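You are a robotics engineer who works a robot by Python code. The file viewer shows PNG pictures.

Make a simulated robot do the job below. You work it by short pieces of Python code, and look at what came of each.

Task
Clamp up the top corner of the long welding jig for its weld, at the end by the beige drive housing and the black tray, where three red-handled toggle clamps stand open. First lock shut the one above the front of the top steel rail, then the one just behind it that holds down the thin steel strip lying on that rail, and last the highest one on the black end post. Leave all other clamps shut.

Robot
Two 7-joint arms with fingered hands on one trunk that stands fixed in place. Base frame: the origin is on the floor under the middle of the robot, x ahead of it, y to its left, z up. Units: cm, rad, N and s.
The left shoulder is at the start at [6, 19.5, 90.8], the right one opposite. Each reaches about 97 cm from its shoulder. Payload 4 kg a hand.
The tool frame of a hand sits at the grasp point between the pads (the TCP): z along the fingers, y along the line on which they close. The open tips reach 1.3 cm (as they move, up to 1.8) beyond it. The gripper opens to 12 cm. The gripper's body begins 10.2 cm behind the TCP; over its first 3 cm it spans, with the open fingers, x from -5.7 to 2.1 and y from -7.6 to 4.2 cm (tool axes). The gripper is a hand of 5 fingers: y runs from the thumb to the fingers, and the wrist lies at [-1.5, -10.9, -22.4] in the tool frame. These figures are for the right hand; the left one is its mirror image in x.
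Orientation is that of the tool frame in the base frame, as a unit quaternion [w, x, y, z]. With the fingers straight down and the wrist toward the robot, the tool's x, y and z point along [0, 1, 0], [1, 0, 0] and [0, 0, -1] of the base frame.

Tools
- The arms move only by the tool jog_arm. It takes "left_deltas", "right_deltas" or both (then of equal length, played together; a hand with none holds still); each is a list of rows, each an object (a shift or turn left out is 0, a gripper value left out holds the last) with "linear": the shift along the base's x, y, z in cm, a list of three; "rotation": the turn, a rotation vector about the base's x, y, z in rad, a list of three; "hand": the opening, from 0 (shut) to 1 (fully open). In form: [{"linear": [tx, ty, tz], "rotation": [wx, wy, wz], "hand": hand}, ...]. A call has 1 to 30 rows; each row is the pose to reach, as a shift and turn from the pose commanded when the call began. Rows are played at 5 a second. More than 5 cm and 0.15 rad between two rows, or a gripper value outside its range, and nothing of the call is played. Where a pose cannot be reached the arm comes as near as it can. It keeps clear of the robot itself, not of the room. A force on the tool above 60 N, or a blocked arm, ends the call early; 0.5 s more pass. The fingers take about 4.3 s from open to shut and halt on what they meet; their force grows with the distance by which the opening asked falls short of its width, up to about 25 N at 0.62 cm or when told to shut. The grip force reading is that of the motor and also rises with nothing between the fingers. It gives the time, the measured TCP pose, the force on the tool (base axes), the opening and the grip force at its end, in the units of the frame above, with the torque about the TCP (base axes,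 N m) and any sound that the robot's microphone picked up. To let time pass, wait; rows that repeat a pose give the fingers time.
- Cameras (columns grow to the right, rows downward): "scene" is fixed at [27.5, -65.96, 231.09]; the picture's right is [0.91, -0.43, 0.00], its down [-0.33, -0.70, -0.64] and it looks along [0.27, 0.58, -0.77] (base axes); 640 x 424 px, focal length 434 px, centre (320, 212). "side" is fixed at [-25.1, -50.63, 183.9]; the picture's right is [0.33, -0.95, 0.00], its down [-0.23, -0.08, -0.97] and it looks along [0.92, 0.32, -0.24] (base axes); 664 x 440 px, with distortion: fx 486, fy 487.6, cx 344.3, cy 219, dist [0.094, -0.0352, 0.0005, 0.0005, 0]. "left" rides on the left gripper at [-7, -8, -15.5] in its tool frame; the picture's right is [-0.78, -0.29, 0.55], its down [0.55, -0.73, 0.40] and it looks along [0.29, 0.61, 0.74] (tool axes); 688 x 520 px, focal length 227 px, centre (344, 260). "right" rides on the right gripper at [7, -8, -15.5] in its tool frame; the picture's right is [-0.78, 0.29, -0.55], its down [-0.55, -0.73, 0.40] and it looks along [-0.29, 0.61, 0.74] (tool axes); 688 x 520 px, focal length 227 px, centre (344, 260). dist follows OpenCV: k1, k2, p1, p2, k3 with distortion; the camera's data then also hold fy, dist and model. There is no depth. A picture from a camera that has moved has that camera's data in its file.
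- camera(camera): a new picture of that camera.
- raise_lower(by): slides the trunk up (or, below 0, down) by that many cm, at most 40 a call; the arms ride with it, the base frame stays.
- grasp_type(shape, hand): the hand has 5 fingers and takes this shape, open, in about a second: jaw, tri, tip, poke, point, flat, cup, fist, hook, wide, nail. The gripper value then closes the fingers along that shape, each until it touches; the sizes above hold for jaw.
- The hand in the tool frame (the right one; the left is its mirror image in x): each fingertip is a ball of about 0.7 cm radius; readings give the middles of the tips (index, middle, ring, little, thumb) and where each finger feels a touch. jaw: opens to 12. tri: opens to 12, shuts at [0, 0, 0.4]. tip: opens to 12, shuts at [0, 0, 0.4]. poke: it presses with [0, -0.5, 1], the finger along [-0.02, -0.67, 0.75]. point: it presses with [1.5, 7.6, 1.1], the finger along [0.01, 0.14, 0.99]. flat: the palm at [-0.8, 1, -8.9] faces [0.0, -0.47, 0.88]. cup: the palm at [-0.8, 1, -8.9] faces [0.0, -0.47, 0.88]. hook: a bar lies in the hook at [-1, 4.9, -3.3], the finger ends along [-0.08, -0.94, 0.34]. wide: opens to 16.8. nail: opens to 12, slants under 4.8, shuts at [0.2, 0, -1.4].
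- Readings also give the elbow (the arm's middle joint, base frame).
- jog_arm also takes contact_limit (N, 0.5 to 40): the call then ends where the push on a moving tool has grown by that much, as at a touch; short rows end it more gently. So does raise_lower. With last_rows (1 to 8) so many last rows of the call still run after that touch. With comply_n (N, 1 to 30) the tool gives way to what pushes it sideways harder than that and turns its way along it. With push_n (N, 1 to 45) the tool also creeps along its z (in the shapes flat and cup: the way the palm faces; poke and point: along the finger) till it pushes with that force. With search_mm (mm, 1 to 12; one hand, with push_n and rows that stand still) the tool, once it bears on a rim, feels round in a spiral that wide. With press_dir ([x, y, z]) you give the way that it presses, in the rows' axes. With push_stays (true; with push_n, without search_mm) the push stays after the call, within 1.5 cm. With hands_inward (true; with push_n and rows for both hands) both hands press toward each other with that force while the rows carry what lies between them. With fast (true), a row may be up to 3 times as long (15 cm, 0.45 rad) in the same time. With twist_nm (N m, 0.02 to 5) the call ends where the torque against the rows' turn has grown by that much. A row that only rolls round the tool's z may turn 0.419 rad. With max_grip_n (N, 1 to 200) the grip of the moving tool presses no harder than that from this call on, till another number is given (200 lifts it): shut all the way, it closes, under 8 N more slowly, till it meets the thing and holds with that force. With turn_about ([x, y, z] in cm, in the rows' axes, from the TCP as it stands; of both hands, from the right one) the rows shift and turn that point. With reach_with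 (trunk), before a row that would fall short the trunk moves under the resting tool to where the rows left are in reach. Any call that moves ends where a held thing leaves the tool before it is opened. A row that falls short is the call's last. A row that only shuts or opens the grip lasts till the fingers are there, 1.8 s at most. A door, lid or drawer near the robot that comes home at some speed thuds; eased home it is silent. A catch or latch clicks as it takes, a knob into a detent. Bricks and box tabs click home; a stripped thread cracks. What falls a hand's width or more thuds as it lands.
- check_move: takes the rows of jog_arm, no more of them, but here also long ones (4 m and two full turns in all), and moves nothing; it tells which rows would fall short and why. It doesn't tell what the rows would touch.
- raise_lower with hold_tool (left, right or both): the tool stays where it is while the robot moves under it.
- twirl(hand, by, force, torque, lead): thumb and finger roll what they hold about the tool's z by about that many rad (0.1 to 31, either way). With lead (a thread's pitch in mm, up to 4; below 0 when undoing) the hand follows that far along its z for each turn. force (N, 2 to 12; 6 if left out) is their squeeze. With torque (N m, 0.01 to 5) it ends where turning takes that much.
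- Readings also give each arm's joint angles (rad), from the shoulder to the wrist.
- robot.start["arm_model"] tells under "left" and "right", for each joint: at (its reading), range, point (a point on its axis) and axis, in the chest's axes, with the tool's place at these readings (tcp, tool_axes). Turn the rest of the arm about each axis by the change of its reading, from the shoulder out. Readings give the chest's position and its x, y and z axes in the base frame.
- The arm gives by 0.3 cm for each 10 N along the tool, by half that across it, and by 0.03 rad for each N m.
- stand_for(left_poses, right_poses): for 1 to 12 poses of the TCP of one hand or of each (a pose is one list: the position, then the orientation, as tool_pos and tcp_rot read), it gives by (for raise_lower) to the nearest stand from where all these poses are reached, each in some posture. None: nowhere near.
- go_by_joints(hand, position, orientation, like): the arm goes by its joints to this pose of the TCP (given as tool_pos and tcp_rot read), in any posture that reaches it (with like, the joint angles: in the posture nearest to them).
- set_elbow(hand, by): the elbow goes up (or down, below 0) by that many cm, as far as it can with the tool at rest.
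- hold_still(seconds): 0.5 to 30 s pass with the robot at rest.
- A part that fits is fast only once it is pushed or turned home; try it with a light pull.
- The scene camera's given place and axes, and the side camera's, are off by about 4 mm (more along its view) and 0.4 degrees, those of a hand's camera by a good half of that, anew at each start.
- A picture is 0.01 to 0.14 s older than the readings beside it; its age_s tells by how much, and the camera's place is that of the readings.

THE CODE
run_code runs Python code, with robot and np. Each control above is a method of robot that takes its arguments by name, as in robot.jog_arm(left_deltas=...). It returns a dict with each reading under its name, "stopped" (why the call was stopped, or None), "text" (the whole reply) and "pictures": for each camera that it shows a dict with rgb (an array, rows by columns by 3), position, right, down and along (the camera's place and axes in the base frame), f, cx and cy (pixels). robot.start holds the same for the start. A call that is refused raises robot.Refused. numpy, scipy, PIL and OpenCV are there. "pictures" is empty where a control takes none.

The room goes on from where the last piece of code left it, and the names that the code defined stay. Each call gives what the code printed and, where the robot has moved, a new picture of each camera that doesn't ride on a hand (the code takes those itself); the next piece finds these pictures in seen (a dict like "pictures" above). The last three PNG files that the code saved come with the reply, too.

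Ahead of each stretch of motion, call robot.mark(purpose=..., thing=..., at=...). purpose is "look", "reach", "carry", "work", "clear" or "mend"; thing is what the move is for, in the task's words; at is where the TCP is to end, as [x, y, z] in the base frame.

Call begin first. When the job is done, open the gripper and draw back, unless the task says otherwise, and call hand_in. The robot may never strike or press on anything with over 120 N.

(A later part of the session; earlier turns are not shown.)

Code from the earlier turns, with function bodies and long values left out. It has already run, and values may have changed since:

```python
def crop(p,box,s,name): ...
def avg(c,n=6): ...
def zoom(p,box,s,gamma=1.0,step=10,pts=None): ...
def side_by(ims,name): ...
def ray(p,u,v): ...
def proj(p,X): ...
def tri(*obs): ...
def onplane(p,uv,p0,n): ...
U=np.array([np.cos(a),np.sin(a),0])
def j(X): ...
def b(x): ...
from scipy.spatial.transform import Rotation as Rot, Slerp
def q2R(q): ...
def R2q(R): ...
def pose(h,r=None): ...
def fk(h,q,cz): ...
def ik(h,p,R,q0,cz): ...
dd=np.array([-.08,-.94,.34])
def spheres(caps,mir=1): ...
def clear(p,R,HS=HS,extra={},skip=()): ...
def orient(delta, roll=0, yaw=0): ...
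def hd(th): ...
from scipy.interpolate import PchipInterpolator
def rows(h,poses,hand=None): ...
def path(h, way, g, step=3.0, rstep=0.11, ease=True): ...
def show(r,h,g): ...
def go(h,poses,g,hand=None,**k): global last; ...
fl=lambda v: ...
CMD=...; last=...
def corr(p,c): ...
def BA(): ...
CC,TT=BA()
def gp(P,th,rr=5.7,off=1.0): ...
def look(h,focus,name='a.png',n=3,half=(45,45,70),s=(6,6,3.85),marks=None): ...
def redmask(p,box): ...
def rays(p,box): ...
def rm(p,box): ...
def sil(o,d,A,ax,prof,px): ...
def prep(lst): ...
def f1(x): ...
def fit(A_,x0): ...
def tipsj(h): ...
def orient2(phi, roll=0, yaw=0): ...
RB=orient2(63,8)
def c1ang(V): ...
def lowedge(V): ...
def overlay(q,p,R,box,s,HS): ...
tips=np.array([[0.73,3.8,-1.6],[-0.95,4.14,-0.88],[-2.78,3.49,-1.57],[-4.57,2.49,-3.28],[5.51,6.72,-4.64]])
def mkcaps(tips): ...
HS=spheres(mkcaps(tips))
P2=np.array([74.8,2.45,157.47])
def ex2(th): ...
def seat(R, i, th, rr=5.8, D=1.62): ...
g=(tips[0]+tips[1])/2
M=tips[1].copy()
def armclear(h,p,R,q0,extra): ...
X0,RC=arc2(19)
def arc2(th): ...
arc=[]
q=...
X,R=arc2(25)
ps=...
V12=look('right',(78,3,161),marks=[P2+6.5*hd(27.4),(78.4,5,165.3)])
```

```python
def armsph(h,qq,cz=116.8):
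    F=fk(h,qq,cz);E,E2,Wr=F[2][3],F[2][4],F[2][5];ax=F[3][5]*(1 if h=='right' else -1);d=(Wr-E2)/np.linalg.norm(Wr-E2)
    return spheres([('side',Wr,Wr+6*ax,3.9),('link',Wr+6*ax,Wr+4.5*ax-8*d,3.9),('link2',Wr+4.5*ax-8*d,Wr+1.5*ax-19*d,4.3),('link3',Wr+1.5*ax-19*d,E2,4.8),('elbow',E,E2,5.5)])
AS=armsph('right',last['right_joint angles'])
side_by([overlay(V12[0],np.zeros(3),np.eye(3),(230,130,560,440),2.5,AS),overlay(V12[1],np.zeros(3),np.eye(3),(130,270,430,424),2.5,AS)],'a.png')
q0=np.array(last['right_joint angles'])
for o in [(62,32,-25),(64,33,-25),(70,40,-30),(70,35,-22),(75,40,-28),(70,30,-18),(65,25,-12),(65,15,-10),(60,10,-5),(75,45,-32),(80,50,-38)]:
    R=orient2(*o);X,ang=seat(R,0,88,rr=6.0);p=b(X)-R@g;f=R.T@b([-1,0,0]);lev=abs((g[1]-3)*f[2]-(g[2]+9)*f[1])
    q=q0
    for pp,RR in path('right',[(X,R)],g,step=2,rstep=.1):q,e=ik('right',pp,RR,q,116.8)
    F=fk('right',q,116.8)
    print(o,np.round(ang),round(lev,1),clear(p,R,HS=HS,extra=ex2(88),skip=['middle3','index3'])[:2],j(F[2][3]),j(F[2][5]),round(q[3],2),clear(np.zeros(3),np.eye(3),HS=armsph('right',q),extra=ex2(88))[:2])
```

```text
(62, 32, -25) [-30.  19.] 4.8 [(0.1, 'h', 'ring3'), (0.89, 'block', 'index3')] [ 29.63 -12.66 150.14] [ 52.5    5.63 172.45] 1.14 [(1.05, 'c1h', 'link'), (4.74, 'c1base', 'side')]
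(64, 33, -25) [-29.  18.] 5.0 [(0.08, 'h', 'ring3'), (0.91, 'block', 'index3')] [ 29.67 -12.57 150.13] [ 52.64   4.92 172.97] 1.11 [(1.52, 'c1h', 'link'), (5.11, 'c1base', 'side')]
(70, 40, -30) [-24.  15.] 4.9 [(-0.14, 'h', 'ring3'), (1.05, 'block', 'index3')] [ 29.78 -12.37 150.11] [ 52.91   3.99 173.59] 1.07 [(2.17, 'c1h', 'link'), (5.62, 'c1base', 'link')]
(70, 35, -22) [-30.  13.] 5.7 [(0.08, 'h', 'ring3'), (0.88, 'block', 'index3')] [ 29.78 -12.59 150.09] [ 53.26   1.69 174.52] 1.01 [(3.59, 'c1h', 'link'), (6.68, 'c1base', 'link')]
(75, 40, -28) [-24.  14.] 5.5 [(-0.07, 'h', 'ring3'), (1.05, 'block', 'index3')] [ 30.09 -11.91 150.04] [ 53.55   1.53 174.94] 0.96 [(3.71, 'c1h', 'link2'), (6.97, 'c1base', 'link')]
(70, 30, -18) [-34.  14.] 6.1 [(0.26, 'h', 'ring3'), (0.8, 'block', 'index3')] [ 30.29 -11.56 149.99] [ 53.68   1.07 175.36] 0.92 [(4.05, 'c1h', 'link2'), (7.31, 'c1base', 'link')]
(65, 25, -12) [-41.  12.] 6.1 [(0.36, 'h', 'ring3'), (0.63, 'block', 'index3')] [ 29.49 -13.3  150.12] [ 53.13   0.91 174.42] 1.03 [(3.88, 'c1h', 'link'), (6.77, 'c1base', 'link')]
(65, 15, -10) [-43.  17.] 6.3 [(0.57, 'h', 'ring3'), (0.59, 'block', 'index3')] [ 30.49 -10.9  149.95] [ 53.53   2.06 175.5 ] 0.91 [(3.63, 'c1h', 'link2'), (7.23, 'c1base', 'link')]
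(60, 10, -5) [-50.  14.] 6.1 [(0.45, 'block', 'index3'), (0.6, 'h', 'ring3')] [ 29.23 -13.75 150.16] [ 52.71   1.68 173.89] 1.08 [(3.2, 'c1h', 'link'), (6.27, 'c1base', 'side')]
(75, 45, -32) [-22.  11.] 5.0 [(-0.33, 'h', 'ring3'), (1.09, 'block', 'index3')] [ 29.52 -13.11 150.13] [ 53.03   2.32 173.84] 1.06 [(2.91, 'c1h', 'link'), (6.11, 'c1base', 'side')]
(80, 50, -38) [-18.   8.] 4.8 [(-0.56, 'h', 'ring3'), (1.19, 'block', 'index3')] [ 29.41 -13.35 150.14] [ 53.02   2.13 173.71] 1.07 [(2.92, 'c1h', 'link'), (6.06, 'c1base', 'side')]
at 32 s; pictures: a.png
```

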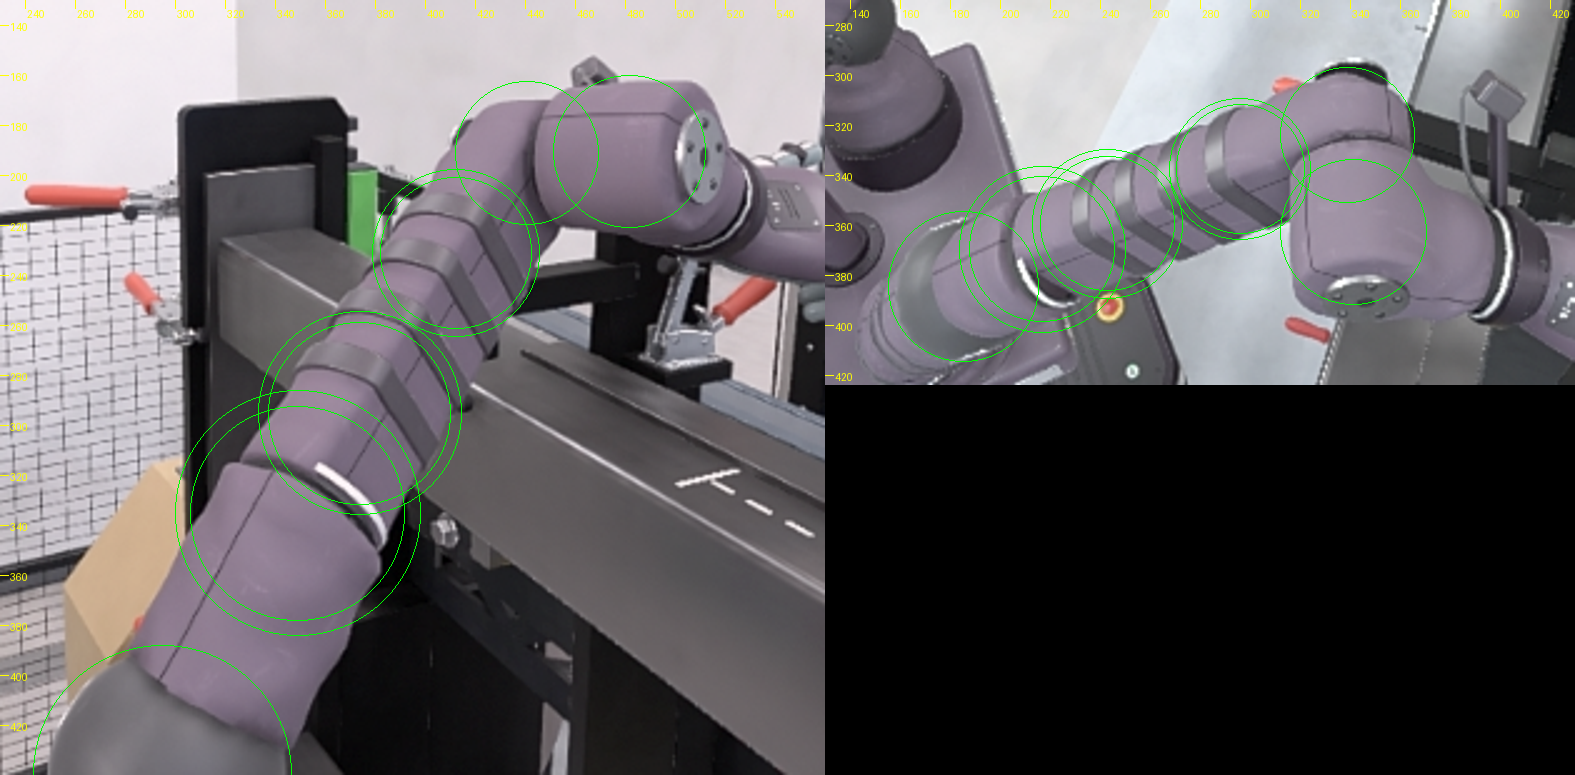

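```python
def arc2(th):
    k=[19,27.4,45,62,80,100]
    I=lambda v:float(PchipInterpolator(k,v)(th))
    R=orient2(I([75,75,74,73,72,72]),I([42,42,41,39.5,38,38]),I([-8,-8,-13,-20,-27,-27]));a_=np.radians(I([-33,-33,-20,-1,16,16]));rr=I([6.0,5.95,5.7,5.35,5.1,5.1])
    return P2+rr*hd(th)-1.62*(np.cos(a_)*hd(th+90)+np.sin(a_)*np.array([0,1,0])),R
def pm(X,R):return (b(X)-R@M,R)
ps1=[pm((83.3,2.7,159.5),orient2(73,43,-8)),pm((82.4,3.1,158.8),orient2(74,42.5,-8)),pm((81.3,3.3,158.7),orient2(75,42,-8))]
ths=np.arange(29,84.1,5);ps2=[pm(*arc2(t)) for t in ths]
q=q0;worst=9
for (p,R),th in zip(ps1+ps2,[27.4]*3+list(ths)):
    q,e=ik('right',p,R,q,116.8);ex=ex2(th);ex.pop('h');c1=clear(p,R,HS=HS,extra=ex)[0];c2=clear(np.zeros(3),np.eye(3),HS=armsph('right',q),extra=ex)[0];worst=min(worst,c1[0],c2[0]-1)
    print(th,c1,c2,clear(p,R,HS=HS,extra=ex2(th))[0])
t=robot.check_move(right_deltas=rows('right',ps1+ps2))['text'];print(t)
if worst>.35 and t.startswith('every'):
    robot.mark(purpose="work",thing="toggle clamp that holds down the thin steel strip",at=fl(pm(*arc2(90))[0]))
    r=go('right',ps1+ps2,M,contact_limit=10);print(tipsj('right'))
    V13=look('right',(75,2.5,161.5),marks=[P2+6.5*hd(84),P2+6.5*hd(90),(78.4,5,165.3)])
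```

```text
27.4 (1.79, 'block', 'thumb1') (4.76, 'c1h', 'link2') (1.05, 'h', 'index3')
27.4 (1.2, 'block', 'thumb1') (4.7, 'c1h', 'link2') (0.51, 'h', 'index3')
27.4 (0.93, 'block', 'thumb2') (4.98, 'c1h', 'link2') (0.1, 'h', 'index3')
29.0 (0.99, 'block', 'thumb2') (5.24, 'c1h', 'link2') (-0.15, 'h', 'middle3')
34.0 (0.95, 'block', 'index3') (5.09, 'c1h', 'link2') (-0.1, 'h', 'middle3')
39.0 (0.82, 'block', 'index3') (4.75, 'c1h', 'link2') (-0.14, 'h', 'index3')
44.0 (0.69, 'block', 'index3') (4.39, 'c1h', 'link2') (-0.2, 'h', 'index3')
49.0 (0.58, 'block', 'index3') (4.09, 'c1h', 'link2') (-0.24, 'h', 'index3')
54.0 (0.53, 'block', 'index3') (3.75, 'c1h', 'link2') (-0.28, 'h', 'index3')
59.0 (0.57, 'block', 'index3') (3.43, 'c1h', 'link2') (-0.28, 'h', 'index3')
64.0 (0.68, 'block', 'index3') (3.15, 'c1h', 'link2') (-0.3, 'h', 'index3')
69.0 (0.83, 'block', 'index3') (2.8, 'c1h', 'link2') (-0.31, 'h', 'index3')
74.0 (0.96, 'block', 'index3') (2.54, 'c1h', 'link2') (-0.28, 'h', 'index3')
79.0 (1.03, 'block', 'index3') (2.59, 'c1h', 'link2') (-0.2, 'h', 'index3')
84.0 (1.04, 'block', 'index3') (2.93, 'c1h', 'link2') (-0.09, 'h', 'index3')
every row is in reach
right fingertips at the last pose, as now bent (base frame): [[56.4, -52.1, 164.0], [55.6, -52.9, 162.5], [53.8, -52.7, 161.8], [51.2, -51.9, 161.7], [58.5, -53.3, 170.0]]
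stopped None | g [ 76.8    1.82 162.55] F [-0.21 -0.07 -0.8 ] T [0.01, 0.02, 0.04] elbow [ 30.33 -12.16 149.93] chest [0.2, -0.05, 116.81]
   clock: 36.2
   right_opening: 3.98
   right_finger_force: 0.0
   right_fingertips: [[0.76, 3.71, -1.7], [-1.03, 4.04, -0.99], [-2.7, 3.5, -1.48], [-4.57, 2.49, -3.28], [5.51, 6.72, -4.64]]
   right_joint angles: [-0.298, 0.087, -0.113, 0.995, -1.164, 1.276, 1.504]
   right joints allow a turn about the tool's z of: [0.349, -1.745]
   trunk travel left (down, up): [-59.0, 0.0]
[[ 76.63   2.97 164.11]
 [ 76.63   1.79 162.56]
 [ 75.36   0.75 161.77]
 [ 72.95  -0.65 161.71]
 [ 79.01   3.4  169.98]]
at 36 s; pictures: scene, side, a.png
```

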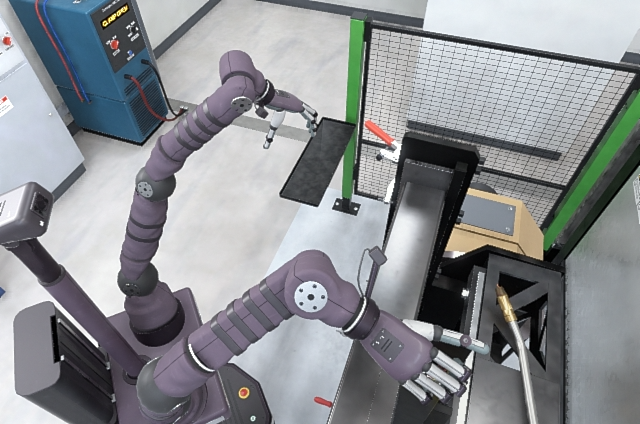

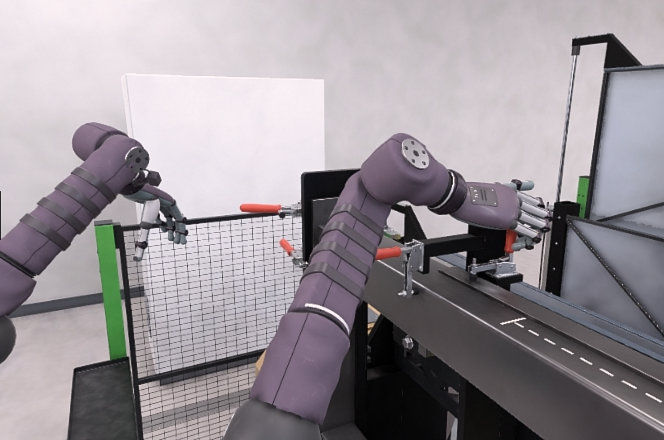

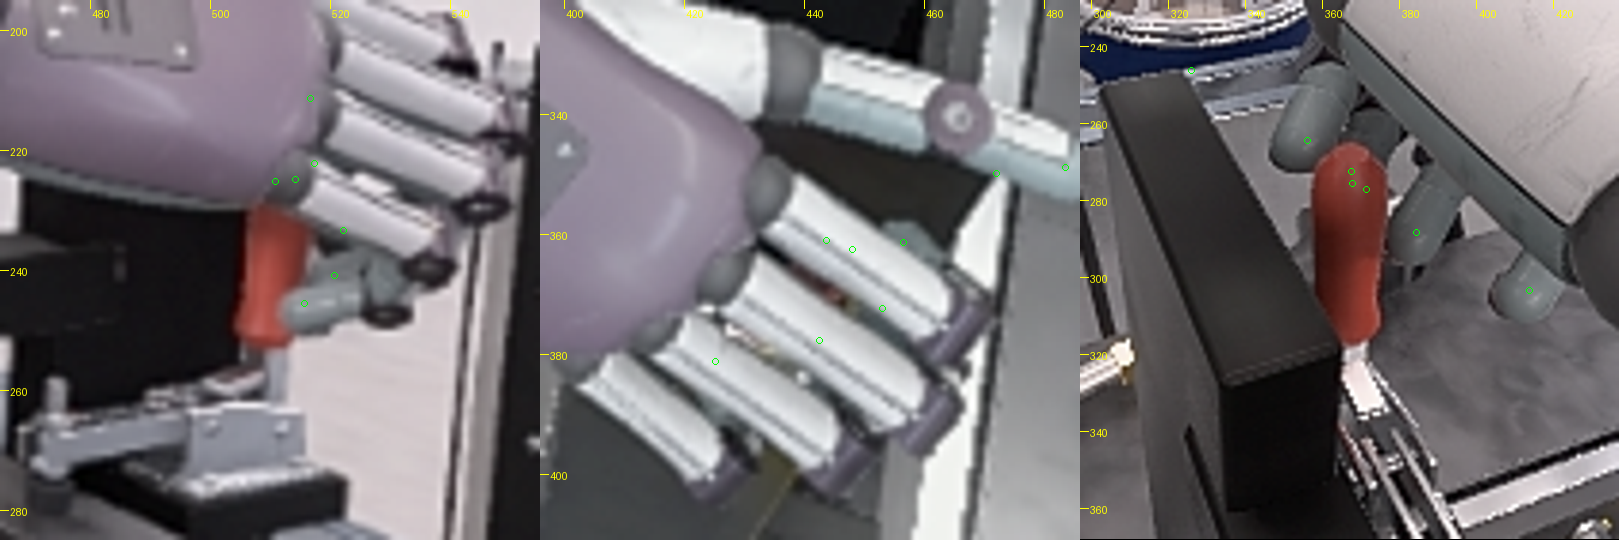

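```python
RD=orient2(72,38,-27)
m0=np.array([76.55,2.0,162.2])
ps=[pm(m0+[-d,-.04*d,.08*d],RD) for d in (0,.4,.8,1.2,1.6)]
r=go('right',ps,M,contact_limit=30);print(tipsj('right'))
V14=look('right',(75,2.5,161.5),marks=[P2+6.5*hd(84),P2+6.5*hd(90),(78.4,5,165.3)])
def c2ang(V):
    m=redmask(V[0],(495,215,525,256))
    for y in (226,230,234,237,240,243):
        x=(m[y]*(np.arange(664)+.5)).sum()/max(m[y].sum(),1e-6);print(y,round(x,2),round(m[y].sum(),1),j(onplane(V[0],(x,y+.5),b(P2),U))[[0,2]],end=' | ')
    print()
c2ang(V13);c2ang(V14)
```

```text
stopped None | g [ 75.49   2.04 162.4 ] F [20.01  2.19  3.3 ] T [0.12, 0.34, 0.6] elbow [ 29.09 -13.52 150.11] chest [0.53, -0.32, 116.91]
   clock: 37.8
   right_opening: 3.98
   right_finger_force: 0.0
   right_fingertips: [[0.85, 4.15, -1.42], [-0.97, 4.59, -0.82], [-2.7, 3.5, -1.48], [-4.57, 2.49, -3.28], [5.51, 6.72, -4.64]]
   right_touch: [[0.53, 4.01, -1.83], [-1.06, 4.15, -0.9], -, -, -]
   right_joint angles: [-0.326, 0.037, -0.096, 1.066, -1.185, 1.295, 1.524]
   right joints allow a turn about the tool's z of: [0.349, -1.571]
   trunk travel left (down, up): [-59.0, 0.0]
   heard: click
[[ 75.83   3.1  163.91]
 [ 75.86   1.78 162.45]
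 [ 74.07   0.93 161.63]
 [ 71.69  -0.5  161.59]
 [ 77.71   3.67 169.81]]
226 0.0 0.0 [  9.11 171.54] | 230 509.51 2.8 [ 74.59 163.13] | 234 511.24 9.5 [ 75.02 162.42] | 237 510.71 9.6 [ 74.96 161.93] | 240 510.34 9.4 [ 74.93 161.44] | 243 509.32 7.9 [ 74.77 160.97] | 
226 0.0 0.0 [  9.11 171.54] | 230 0.0 0.0 [  9.06 171.16] | 234 507.32 3.1 [ 74.2  162.52] | 237 509.2 8.1 [ 74.64 161.97] | 240 507.68 5.7 [ 74.37 161.51] | 243 506.66 3.8 [ 74.21 161.04] |
at 38 s; pictures: scene, side, a.png
```

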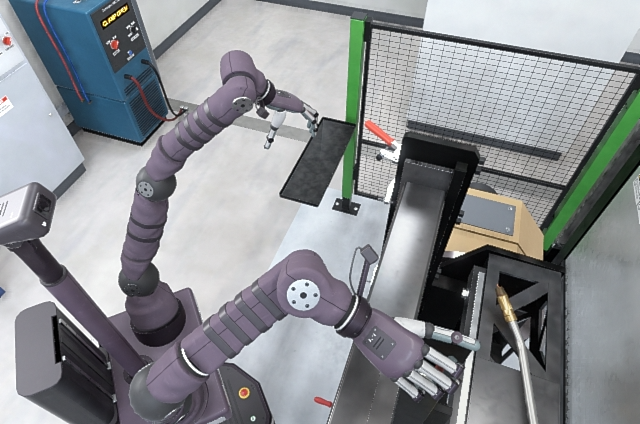

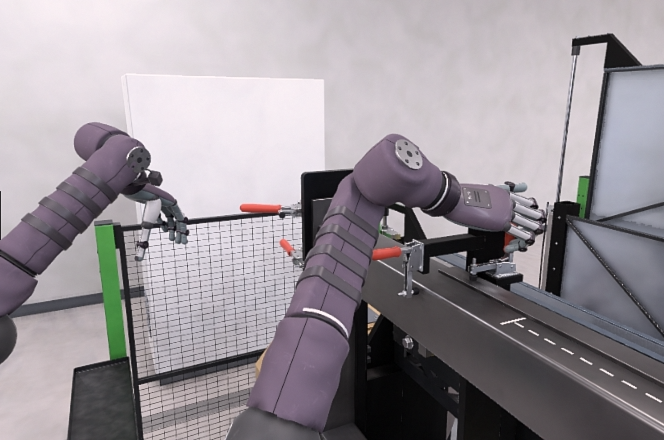

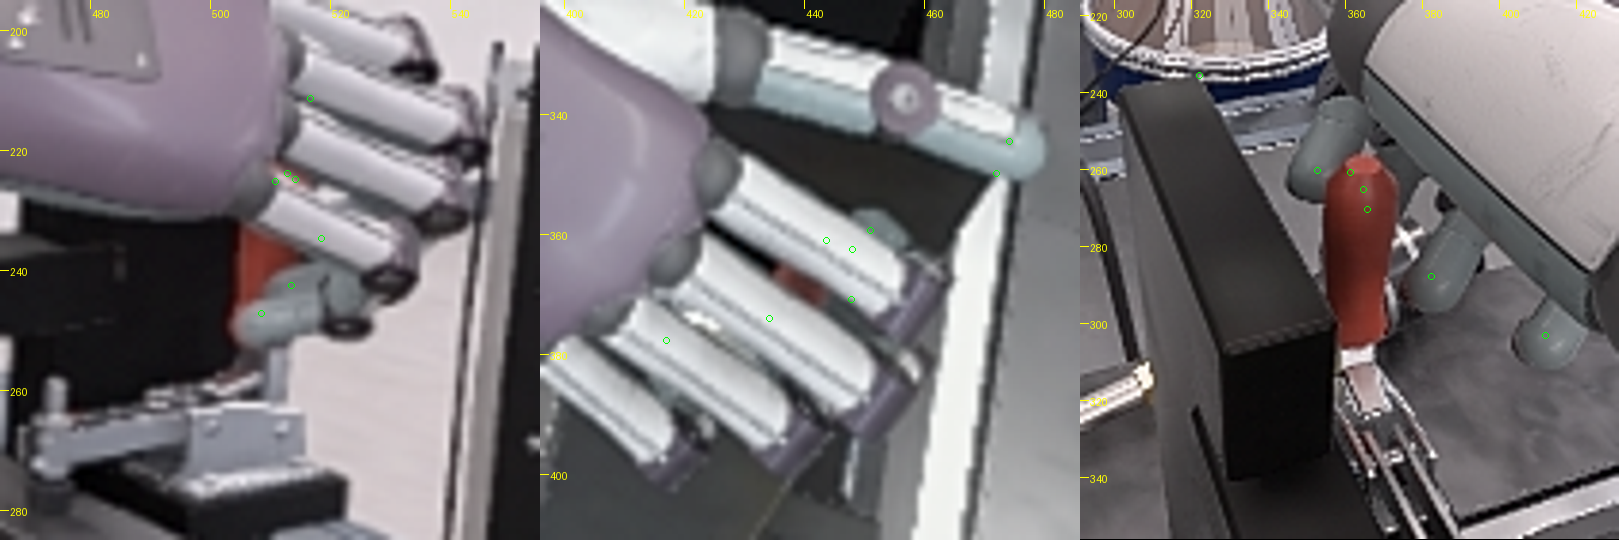

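```python
way=[((77.3,1.8,162.6),RD),((77.3,0,166),orient2(68,38,-22)),((70,-4,168.5),orient2(64,34,-12)),((55,-8,167),orient2(60,20,5)),((42,-10,156),orient2(58,10,15))]
ps=path('right',way[:2],M,step=1.2,ease=False)
sv=CMD['right'];CMD['right']=ps[-1];ps+=path('right',way[2:],M,step=3.2);CMD['right']=sv
q=np.array(last['right_joint angles']);worst=9
for i,(p,R) in enumerate(ps):
    q,e=ik('right',p,R,q,116.8);ex=ex2(90);c1=clear(p,R,HS=HS,extra=ex)[:2];c2=clear(np.zeros(3),np.eye(3),HS=armsph('right',q),extra=ex)[0]
    print(j(p+R@M),c1,c2)
    if i>1:worst=min(worst,c1[0][0],c2[0]-1)
t=robot.check_move(right_deltas=rows('right',ps))['text'];print(len(ps),t)
if worst>.5 and t.startswith('every'):
    robot.mark(purpose="clear",thing="toggle clamp that holds down the thin steel strip",at=fl(ps[-1][0]))
    r=go('right',ps,M)
    V15=look('right',(74,2.5,160),marks=[P2+6.5*hd(90)]);c2ang(V15);c1ang(V15)
```

```text
[ 76.35   1.91 162.39] [(0.01, 'h', 'index3'), (1.14, 'block', 'index3')] (3.33, 'c1h', 'link2')
[ 77.24   1.83 162.54] [(0.4, 'h', 'ring3'), (1.21, 'block', 'index3')] (2.82, 'c1h', 'link2')
[ 77.3    1.66 162.86] [(0.6, 'h', 'ring3'), (1.37, 'block', 'index3')] (3.02, 'c1h', 'link2')
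[ 77.3    1.27 163.6 ] [(0.98, 'h', 'ring3'), (1.75, 'block', 'index3')] (3.52, 'c1h', 'link2')
[ 77.3    0.7  164.68] [(1.53, 'h', 'middle3'), (2.41, 'block', 'index3')] (4.24, 'c1h', 'link2')
[ 77.3   0.  166. ] [(2.43, 'h', 'ring3'), (3.53, 'block', 'index3')] (5.11, 'c1h', 'link2')
[ 76.16  -0.75 166.6 ] [(2.76, 'h', 'middle3'), (4.46, 'block', 'index3')] (6.55, 'c1h', 'link2')
[ 74.68  -1.67 167.32] [(3.71, 'h', 'middle3'), (5.59, 'block', 'index3')] (8.41, 'c1h', 'link2')
[ 72.89  -2.68 168.02] [(5.21, 'h', 'middle3'), (6.78, 'block', 'index3')] (10.57, 'c1h', 'link2')
[ 70.81  -3.67 168.46] [(6.98, 'h', 'middle3'), (7.83, 'block', 'index3')] (12.59, 'c1h', 'link')
[ 68.42  -4.57 168.48] [(8.74, 'block', 'index3'), (8.9, 'h', 'middle3')] (14.47, 'c1h', 'link')
[ 65.69  -5.44 168.35] [(10.24, 'block', 'index3'), (10.43, 'spn', 'middle3')] (16.57, 'c1h', 'side')
[ 62.74  -6.26 168.1 ] [(10.98, 'bar', 'index3'), (11.22, 'rail', 'ring3')] (19.0, 'c1h', 'side')
[ 59.72  -7.01 167.76] [(11.03, 'rail', 'ring3'), (11.36, 'bar', 'index3')] (21.59, 'c1h', 'side')
[ 56.81  -7.64 167.33] [(11.35, 'rail', 'ring3'), (12.02, 'c1base', 'index3')] (24.18, 'c1h', 'side')
[ 54.18  -8.16 166.8 ] [(12.01, 'rail', 'middle3'), (12.65, 'c1h', 'index3')] (26.5, 'c1h', 'side')
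[ 51.75  -8.61 165.8 ] [(12.52, 'rail', 'middle3'), (12.68, 'c1h', 'index3')] (28.43, 'c1h', 'side')
[ 49.5   -9.01 164.32] [(12.25, 'c1h', 'thumb2'), (13.07, 'rail', 'middle3')] (30.17, 'c1h', 'side')
[ 47.47  -9.35 162.57] [(11.95, 'c1h', 'thumb2'), (13.53, 'rail', 'middle3')] (31.77, 'c1h', 'side')
[ 45.69  -9.61 160.71] [(12.04, 'c1h', 'thumb2'), (14.06, 'rail', 'middle3')] (33.24, 'c1h', 'side')
[ 44.18  -9.8  158.92] [(12.48, 'c1h', 'thumb2'), (14.76, 'rail', 'middle3')] (34.56, 'c1h', 'side')
[ 42.94  -9.93 157.31] [(13.12, 'c1h', 'thumb2'), (15.53, 'rail', 'middle3')] (35.63, 'c1h', 'side')
[ 42. -10. 156.] [(13.78, 'c1h', 'thumb2'), (16.25, 'rail', 'middle3')] (36.42, 'c1h', 'side')
23 every row is in reach
right fingertips at the last pose, as now bent (base frame): [[23.2, -35.1, 157.0], [22.9, -37.0, 156.3], [20.9, -37.8, 156.1], [18.3, -38.7, 156.7], [25.5, -31.9, 161.7]]
stopped None | g [ 41.92 -10.06 156.14] F [ 1.41 -0.42 -0.6 ] T [-0.02, 0.02, -0.03] elbow [ 18.2  -39.23 135.67] chest [0.03, -0.16, 116.9]
   clock: 43.8
   right_opening: 3.99
   right_finger_force: 0.0
   right_fingertips: [[0.63, 3.7, -1.68], [-0.93, 4.14, -0.91], [-2.7, 3.5, -1.48], [-4.57, 2.49, -3.28], [5.51, 6.72, -4.64]]
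   right_joint angles: [-0.623, -0.878, 0.368, 1.972, -1.073, 1.618, 1.014]
   right joints allow a turn about the tool's z of: [1.92, -2.094]
   trunk travel left (down, up): [-59.0, 0.0]
226 511.0 12.0 [ 74.83 163.75] | 230 510.61 12.8 [ 74.82 163.1 ] | 234 510.24 12.3 [ 74.81 162.45] | 237 510.0 12.0 [ 74.81 161.95] | 240 509.78 11.5 [ 74.81 161.46] | 243 509.5 11.0 [ 74.81 160.96] | 
371 255.07 9.1 [ 51.61 161.34] | 372 255.0 10.2 [ 51.78 161.32] | 374 254.91 11.6 [ 52.12 161.29] | 376 254.65 11.8 [ 52.46 161.28] | 385 253.3 11.4 [ 53.99 161.27] | 393 252.0 10.6 [ 55.39 161.27] | 396 251.62 11.3 [ 55.91 161.25] | 398 251.78 10.6 [ 56.27 161.18] |
at 44 s; pictures: scene, side, a.png
```

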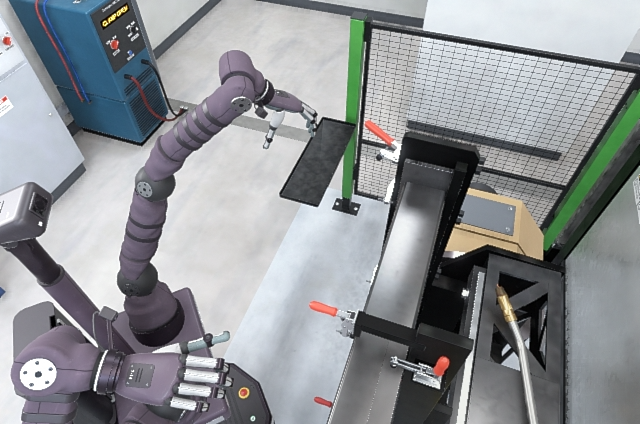

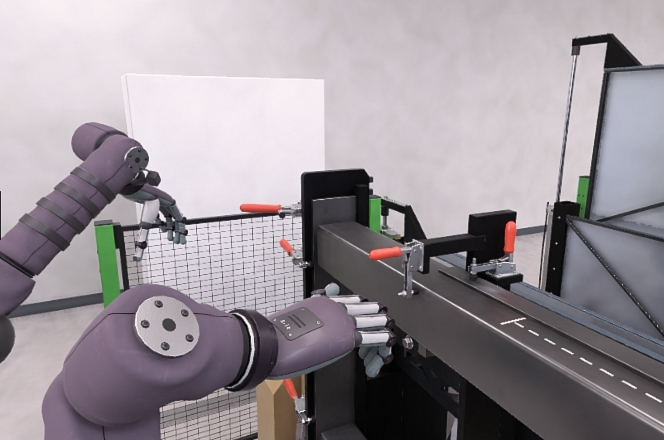

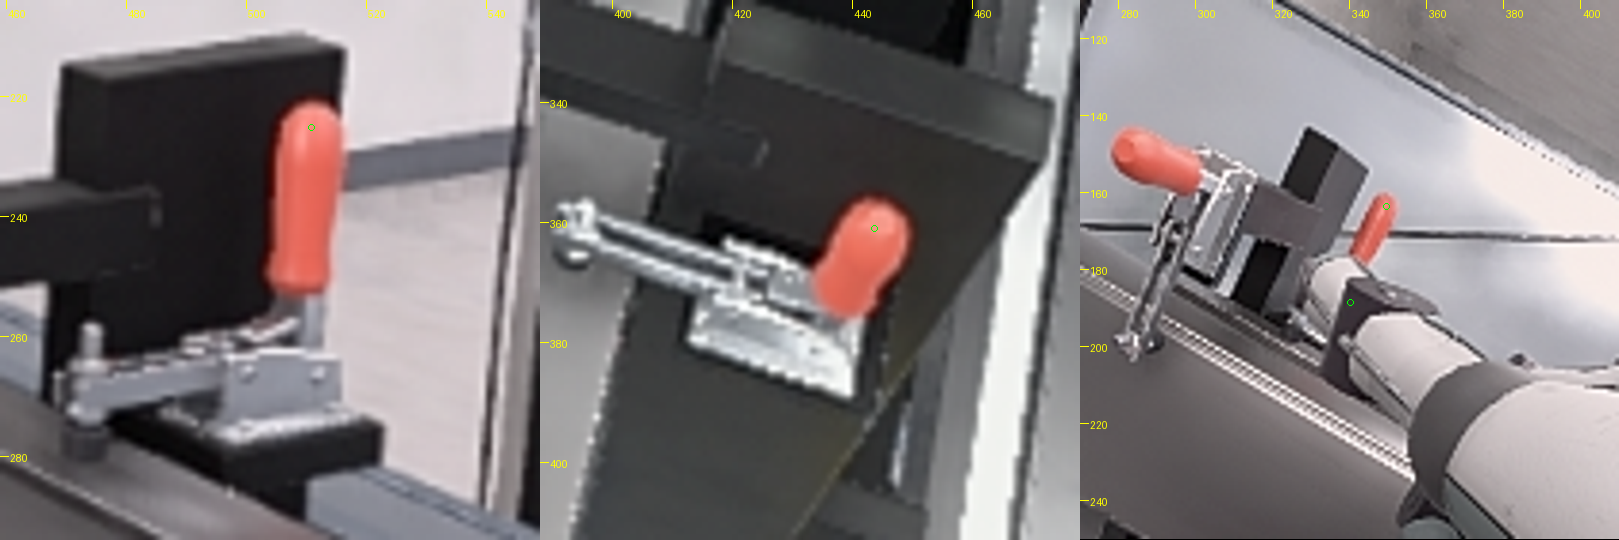

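```python
bo,to,bs,ts=[j(TT[k])[:2] for k in('3base','3tip','4base','4tip')]
ao=np.arctan2(*(to-bo)[::-1]);as_=np.arctan2(*(ts-bs)[::-1]);da=ao-as_;Q=np.array([[np.cos(da),-np.sin(da)],[np.sin(da),np.cos(da)]])
c=np.linalg.solve(np.eye(2)-Q,(bo+to)/2-Q@(bs+ts)/2);print(np.degrees([ao,as_,da]),c,np.linalg.norm(to-c))
P3=np.r_[c,157.85]
def rz(d):return Rot.from_rotvec([0,0,np.radians(d)]).as_matrix()
def h3(s): # s: degrees closed from open
    return P3+rz(-s)@np.r_[bo-c,0],P3+rz(-s)@np.r_[to-c,0]
def ex3(s):
    A=np.array([56.55,50.6,157.85]);aa=np.interp(s,[0,18,33,50,62],[165,210,242,265,270]);d=rz(aa)[:,0];n=rz(aa+90)[:,0];e=A+3.9*d
    return {'h':(*h3(s),1.0),'arm':(A,e,.7),'spn':(e+2.2*n,e-2.2*n,.7),'body':((57.8,50.5,157.85),(57.8,54.5,157.85),1.9),'c4':((57.4,47,146),(58.3,67,146),2)}
tipsL=tips*[-1,1,1];HL=spheres(mkcaps(tips),mir=-1)
ML=(tips[1]-1.0*dd)*[-1,1,1]
def arc3(s,phi=24,rr=11.2):
    B_,T_=h3(s);d=(T_-B_)/np.linalg.norm(T_-B_);n=np.array([d[1],-d[0],0])
    return T_-(np.linalg.norm(to-c)-rr)*d-1.75*n,orient2(phi,0,np.interp(s,[-10,0,55,70],[40,39,18,18]))
def pml(X,R):return (b(X)-R@ML,R)
CMD['left']=pose('left');print(j(CMD['left'][0]+CMD['left'][1]@ML))
psA=path('left',[arc3(-12)],ML,step=2.5,rstep=.11)
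ss=np.arange(-6,73,6);psB=[pml(*arc3(s)) for s in ss]
q=np.array(last['left_joint angles'])
for (p,R),s in zip(psA+psB,[0]*len(psA)+list(ss)):
    q,e=ik('left',p,R,q,116.8);F=fk('left',q,116.8);s=np.clip(s,0,62)
    print(s,j(p+R@ML),clear(p,R,HS=HL,extra=ex3(s),skip=['middle3'])[:2],round(e,2),q,j(F[2][3]),j(F[2][5]))
print(robot.check_move(left_deltas=rows('left',psA+psB))['text'])
X,R=arc3(60);p=b(X)-R@ML;print(j(p+tipsL@R.T),j(p+((tips[:4]-2.1*dd)*[-1,1,1])@R.T),h3(60))
```

```text
[146.54  84.38  62.16] [57.2 54. ] 12.38550938755428
[ 30.    58.67 153.67]
0 [ 30.7   58.57 153.85] [(10.05, 'h', 'thumb2'), (15.29, 'spn', 'thumb2')] 0.0 [-0.4   0.35  0.28  0.78 -0.73  1.56  0.34] [ -2.99  30.89 149.21] [ 18.22  47.13 174.22]
0 [ 31.6   58.44 154.08] [(9.57, 'h', 'thumb2'), (14.51, 'spn', 'thumb2')] 0.0 [-0.39  0.29  0.27  0.91 -0.73  1.44  0.39] [ -5.    30.44 149.73] [ 18.12  46.18 173.32]
0 [ 32.68  58.28 154.36] [(9.06, 'h', 'thumb2'), (13.6, 'spn', 'thumb2')] 0.0 [-0.39  0.23  0.26  1.04 -0.74  1.31  0.44] [ -6.91  29.92 150.12] [ 18.08  45.13 172.13]
0 [ 33.89  58.1  154.68] [(8.59, 'h', 'thumb2'), (12.58, 'spn', 'thumb2')] 0.0 [-0.39  0.18  0.25  1.17 -0.78  1.17  0.5 ] [ -8.64  29.4  150.4 ] [ 18.13  44.04 170.66]
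0 [ 35.22  57.91 155.02] [(8.19, 'h', 'thumb2'), (11.49, 'spn', 'thumb2')] 0.0 [-0.39  0.13  0.24  1.29 -0.84  1.03  0.58] [-10.12  28.93 150.56] [ 18.31  42.99 168.93]
0 [ 36.61  57.7  155.39] [(7.9, 'h', 'thumb2'), (10.36, 'spn', 'thumb2')] 0.0 [-0.39  0.1   0.22  1.41 -0.93  0.88  0.69] [-11.31  28.56 150.64] [ 18.66  42.04 166.97]
0 [ 38.04  57.5  155.76] [(6.92, 'h', 'middle2'), (9.23, 'spn', 'thumb2')] 0.0 [-0.39  0.07  0.2   1.52 -1.08  0.73  0.83] [-12.15  28.33 150.66] [ 19.19  41.24 164.84]
0 [ 39.47  57.29 156.13] [(5.74, 'h', 'middle2'), (8.11, 'spn', 'thumb2')] 0.0 [-0.38  0.06  0.18  1.61 -1.28  0.6   1.03] [-12.61  28.3  150.63] [ 19.92  40.63 162.61]
0 [ 40.86  57.08 156.49] [(4.66, 'h', 'middle2'), (7.03, 'spn', 'thumb2')] 0.01 [-0.36  0.06  0.15  1.69 -1.57  0.5   1.3 ] [-12.68  28.49 150.56] [ 20.82  40.2  160.38]
0 [ 42.19  56.89 156.84] [(3.78, 'h', 'middle2'), (6.03, 'spn', 'thumb2')] 0.01 [-0.32  0.07  0.13  1.73 -1.91  0.44  1.62] [-12.37  28.93 150.45] [ 21.85  39.97 158.22]
0 [ 43.4   56.71 157.15] [(3.16, 'h', 'middle2'), (5.13, 'spn', 'thumb2')] 0.01 [-0.27  0.1   0.14  1.74 -2.23  0.42  1.92] [-11.74  29.56 150.29] [ 22.95  39.9  156.22]
0 [ 44.48  56.55 157.44] [(2.8, 'h', 'middle2'), (4.36, 'spn', 'thumb2')] 0.01 [-0.22  0.12  0.16  1.72 -2.48  0.45  2.14] [-10.93  30.28 150.08] [ 24.06  39.95 154.46]
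0 [ 45.38  56.42 157.67] [(2.53, 'h', 'middle2'), (3.74, 'spn', 'thumb2')] 0.0 [-0.19  0.15  0.18  1.71 -2.64  0.49  2.28] [-10.1   30.96 149.84] [ 25.07  40.07 153.  ]
0 [ 46.08  56.32 157.85] [(2.33, 'h', 'middle2'), (3.28, 'spn', 'thumb2')] 0.0 [-0.17  0.18  0.2   1.7  -2.75  0.53  2.37] [ -9.38  31.53 149.62] [ 25.9   40.22 151.89]
0 [ 46.38  57.47 157.85] [(1.26, 'h', 'middle2'), (3.27, 'spn', 'thumb2')] 0.0 [-0.15  0.2   0.2   1.66 -2.79  0.5   2.4 ] [ -8.95  32.04 149.4 ] [ 26.09  41.51 151.89]
0 [ 46.8   58.58 157.85] [(0.22, 'h', 'middle2'), (3.23, 'spn', 'thumb2')] 0.0 [-0.12  0.22  0.2   1.62 -2.84  0.47  2.44] [ -8.44  32.64 149.12] [ 26.35  42.83 151.89]
6 [ 47.34  59.64 157.85] [(0.22, 'h', 'middle2'), (2.92, 'spn', 'thumb2')] 0.03 [ 0.22  0.29  0.6   1.57 -2.86  0.45  2.35] [ -8.68  35.88 147.45] [ 26.29  44.71 151.91]
12 [ 47.98  60.64 157.85] [(0.21, 'h', 'middle2'), (2.93, 'spn', 'thumb2')] 0.01 [ 0.41  0.4   0.87  1.53 -2.86  0.43  2.21] [ -8.62  39.25 145.22] [ 26.34  46.57 151.9 ]
18 [ 48.73  61.57 157.85] [(0.21, 'h', 'middle2'), (3.97, 'spn', 'thumb2')] 0.01 [ 0.48  0.5   1.01  1.48 -2.86  0.4   2.1 ] [ -8.1   41.79 143.12] [ 26.54  48.38 151.89]
24 [ 49.56  62.41 157.85] [(0.2, 'h', 'middle2'), (5.04, 'body', 'thumb2')] 0.0 [ 0.5   0.58  1.08  1.42 -2.86  0.36  2.02] [ -7.28  43.59 141.31] [ 26.87  50.12 151.89]
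30 [ 50.49  63.16 157.85] [(0.2, 'h', 'middle2'), (4.59, 'body', 'thumb2')] 0.0 [ 0.5   0.64  1.12  1.36 -2.86  0.3   1.95] [ -6.24  44.83 139.82] [ 27.31  51.79 151.89]
36 [ 51.48  63.81 157.85] [(0.19, 'h', 'middle2'), (4.16, 'body', 'thumb2')] 0.0 [ 0.48  0.7   1.13  1.29 -2.86  0.24  1.91] [ -5.06  45.65 138.61] [ 27.87  53.38 151.89]
42 [ 52.54  64.36 157.85] [(0.19, 'h', 'middle2'), (3.75, 'body', 'thumb2')] 0.0 [ 0.44  0.74  1.13  1.22 -2.86  0.17  1.87] [ -3.73  46.16 137.62] [ 28.53  54.87 151.89]
48 [ 53.65  64.79 157.85] [(0.18, 'h', 'middle2'), (3.36, 'body', 'thumb2')] 0.0 [ 0.41  0.78  1.12  1.14 -2.86  0.1   1.85] [ -2.27  46.42 136.79] [ 29.28  56.27 151.89]
54 [ 54.8   65.1  157.85] [(0.18, 'h', 'middle2'), (3.0, 'body', 'thumb2')] 0.0 [ 0.36  0.82  1.1   1.06 -2.85  0.02  1.82] [ -0.68  46.46 136.08] [ 30.11  57.56 151.89]
60 [ 55.97  65.29 157.85] [(0.08, 'h', 'index3'), (2.57, 'body', 'thumb2')] 0.0 [ 0.31  0.84  1.06  0.99 -2.83 -0.    1.81] [  0.82  46.11 135.84] [ 31.23  57.92 151.89]
62 [ 57.16  65.36 157.85] [(-0.74, 'h', 'index3'), (2.26, 'body', 'thumb2')] 0.0 [ 0.26  0.86  1.02  0.93 -2.81 -0.02  1.8 ] [  2.3   45.62 135.68] [ 32.42  57.98 151.89]
62 [ 58.34  65.3  157.85] [(-1.46, 'h', 'index3'), (1.96, 'body', 'thumb2')] 0.0 [ 0.2   0.88  0.97  0.87 -2.8  -0.04  1.8 ] [  3.77  45.05 135.53] [ 33.61  57.93 151.88]
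every row is in reach
left fingertips at the last pose, as now bent (base frame): [[88.7, 2.7, 158.7], [89.5, 4.2, 158.7], [89.9, 5.9, 158.9], [89.2, 7.9, 159.8], [83.9, 5.8, 146.5]]
[[ 55.64  63.5  156.84]
 [ 55.88  65.34 156.85]
 [ 54.46  66.81 156.54]
 [ 52.03  67.9  156.32]
 [ 55.6   58.46 160.74]] [[ 55.83  63.39 158.93]
 [ 56.07  65.23 158.95]
 [ 54.65  66.69 158.63]
 [ 52.23  67.79 158.42]] (array([ 57.25,  57.42, 157.85]), array([ 57.79,  66.37, 157.85]))
at 44 s; pictures: scene, side
```

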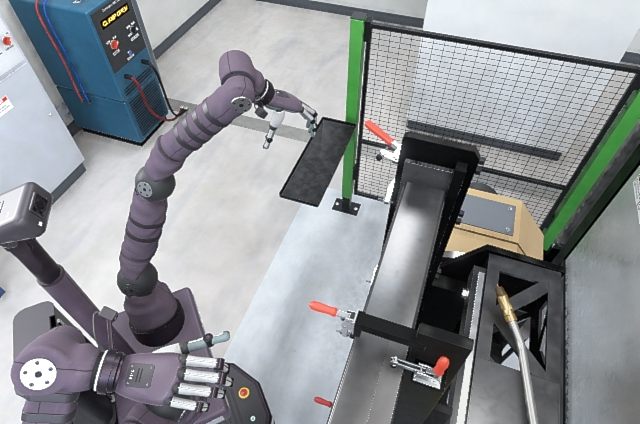

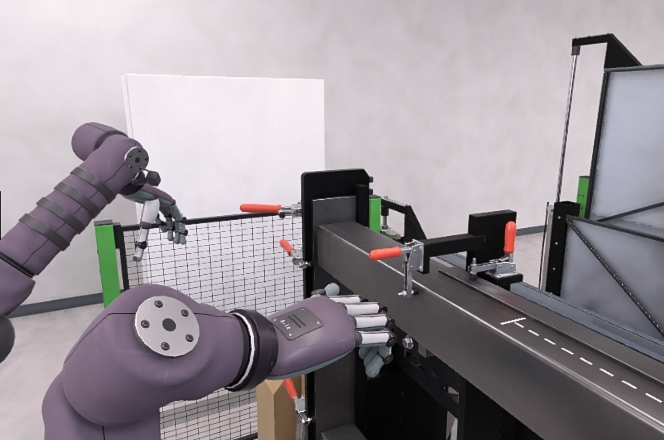

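```python
def mk3(ph0,y0,ph1,y1,ro=0):
    def f(s,rr=11.2):
        B_,T_=h3(s);d=(T_-B_)/np.linalg.norm(T_-B_);n=np.array([d[1],-d[0],0])
        return T_-(np.linalg.norm(to-c)-rr)*d-1.75*n,orient2(np.interp(s,[-12,55],[ph0,ph1]),ro,np.interp(s,[-12,55],[y0,y1]))
    return f
for par in [(40,36,28,18),(45,33,30,18),(38,30,28,18),(45,36,32,17),(35,28,26,17)]:
    f=mk3(*par);pp=path('left',[f(-12)],ML,step=2.5,rstep=.11)+[pml(*f(s)) for s in ss]
    q=np.array(last['left_joint angles']);Qs=[q]
    for p,R in pp:q,e=ik('left',p,R,q,116.8);Qs.append(q)
    Qs=np.array(Qs);print(par,abs(np.diff(Qs,axis=0)).sum(0),Qs[-3],Qs[-1],robot.check_move(left_deltas=rows('left',pp))['text'].split('\n')[0])
```

```text
(40, 36, 28, 18) [0.93 0.92 1.13 1.71 1.98 1.77 1.83] [ 0.22  0.73  0.81  0.98 -2.63 -0.08  1.81] [ 0.1   0.78  0.68  0.85 -2.59 -0.12  1.83] every row is in reach
(45, 33, 30, 18) [0.26 0.74 0.37 1.44 0.95 1.9  1.04] [-0.24  0.57  0.01  1.07 -1.45 -0.24  1.12] [-0.27  0.66 -0.04  0.94 -1.59 -0.25  1.29] every row is in reach
(38, 30, 28, 18) [1.03 0.97 1.13 1.74 2.01 1.77 1.87] [ 0.22  0.74  0.81  0.98 -2.63 -0.08  1.81] [ 0.1   0.78  0.68  0.85 -2.6  -0.12  1.83] every row is in reach
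(45, 36, 32, 17) [0.75 0.86 1.13 1.53 1.03 1.78 1.77] [ 0.16  0.7   0.97  1.   -1.17  0.23  0.29] [ 0.08  0.79  1.02  0.86 -1.19  0.3   0.21] every row is in reach
(35, 28, 26, 17) [1.21 1.07 1.22 1.8  2.21 1.79 2.06] [ 0.27  0.8   0.95  0.95 -2.82 -0.08  1.89] [ 0.16  0.84  0.85  0.82 -2.79 -0.12  1.89] every row is in reach
at 44 s; pictures: scene, side
```

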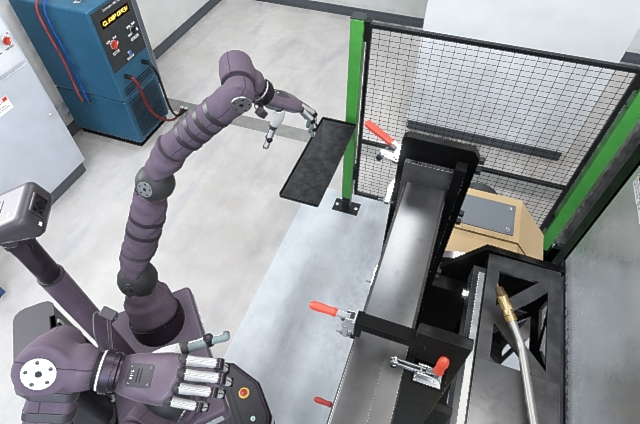

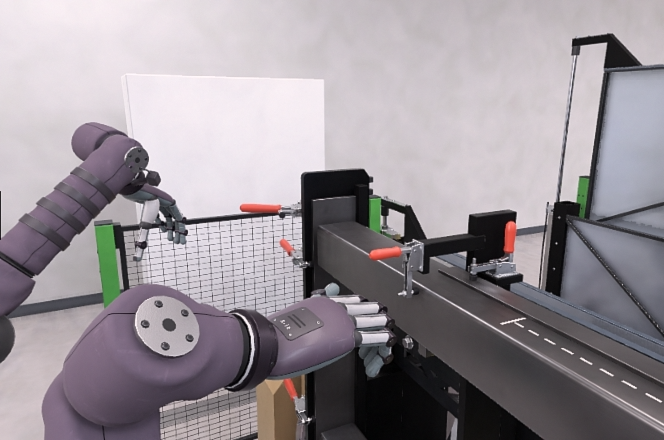

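```python
arc3=mk3(45,33,30,18);ML=(tips[1]-1.2*dd)*[-1,1,1]
robot.mark(purpose="reach",thing="red handle of the highest toggle clamp on the black end post",at=fl(pml(*arc3(-10))[0]))
r=robot.grasp_type(shape='hook',hand='left');last=r;CMD['left']=pose('left')
psA=path('left',[arc3(-10)],ML,step=2.5,rstep=.11)
cl=min(clear(p,R,HS=HL,extra=ex3(0))[0] for p,R in psA);print(cl)
if cl[0]>.4:
    r=go('left',psA,ML);print(tipsj('left'))
    V16=look('left',(50,58,158),marks=list(h3(0))+list(h3(62)))
```

```text
(1.65, 'h', 'middle3')
stopped None | g [ 46.18  56.79 157.88] F [-0.21 -0.49  0.  ] T [-0.02, 0.0, -0.03] elbow [ -8.98  29.53 150.27] chest [0.03, -0.16, 116.9]
   clock: 48.2
   left_opening: 4.0
   left_finger_force: 0.0
   left_fingertips: [[-0.71, 3.77, -1.72], [1.04, 4.17, -0.98], [2.74, 3.52, -1.46], [4.47, 2.4, -3.35], [-5.62, 6.74, -4.73]]
   left_joint angles: [-0.421, 0.168, 0.084, 1.532, -1.367, 0.347, 1.059]
   left joints allow a turn about the tool's z of: [0.0, -1.571]
   trunk travel left (down, up): [-59.0, 0.0]
[[ 45.88  54.74 157.11]
 [ 45.62  56.65 156.88]
 [ 44.03  57.66 156.75]
 [ 41.3   57.97 157.27]
 [ 48.46  50.56 161.33]]
at 48 s; pictures: scene, side, a.png
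```

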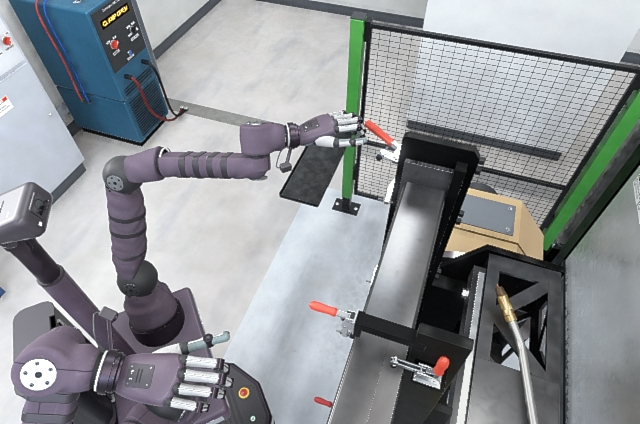

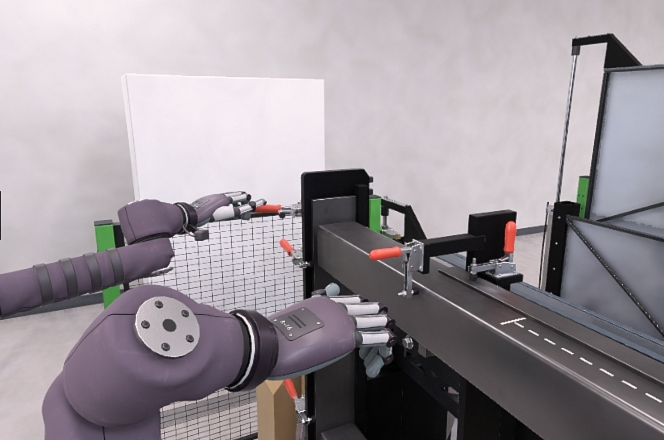

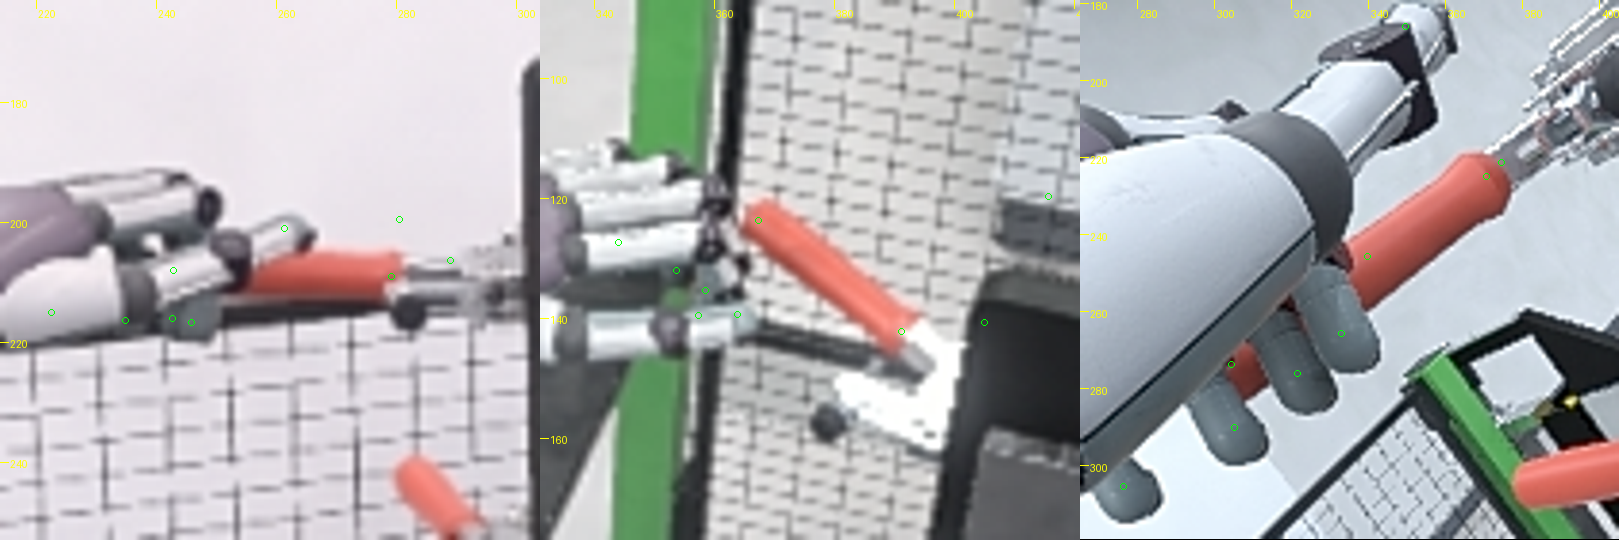

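```python
ss=np.arange(-6,58.1,4);psB=[pml(*arc3(s)) for s in ss]
def noh(s):e=ex3(np.clip(s,0,62));e.pop('h');return e
cl=min(clear(p,R,HS=HL,extra=noh(s))[0] for (p,R),s in zip(psB,ss));print(cl)
t=robot.check_move(left_deltas=rows('left',psB+[pml(*arc3(s)) for s in (62,66,70,74)]))['text'];print(t)
if cl[0]>1 and t.startswith('every'):
    robot.mark(purpose="work",thing="highest toggle clamp on the black end post",at=fl(pml(*arc3(63))[0]))
    r=go('left',psB,ML,contact_limit=15);print(tipsj('left'))
    V17=look('left',(56,59,157),marks=list(h3(58))+list(h3(62.2)))
```

```text
(2.69, 'body', 'thumb2')
every row is in reach
left fingertips at the last pose, as now bent (base frame): [[86.0, 3.8, 156.8], [87.5, 4.9, 156.7], [87.6, 6.9, 156.4], [86.6, 9.4, 156.5], [82.7, -0.1, 160.8]]
stopped None | g [ 55.6   65.28 157.79] F [-0.07 -0.92  0.6 ] T [-0.03, 0.0, -0.01] elbow [  3.    34.59 145.43] chest [0.07, -0.16, 116.87]
   clock: 55.4
   left_opening: 4.0
   left_finger_force: 0.2
   left_fingertips: [[-0.71, 3.77, -1.72], [1.04, 4.17, -0.98], [2.74, 3.52, -1.46], [4.47, 2.4, -3.35], [-5.62, 6.74, -4.73]]
   left_joint angles: [-0.361, 0.557, -0.208, 1.103, -1.339, -0.311, 1.121]
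   left joints allow a turn about the tool's z of: [0.524, -1.396]
   trunk travel left (down, up): [-59.0, 0.0]
[[ 55.02  63.44 156.7 ]
 [ 55.28  65.37 156.68]
 [ 54.05  66.76 156.36]
 [ 51.42  67.72 156.34]
 [ 55.48  58.43 160.78]]
at 55 s; pictures: scene, side, a.png
```

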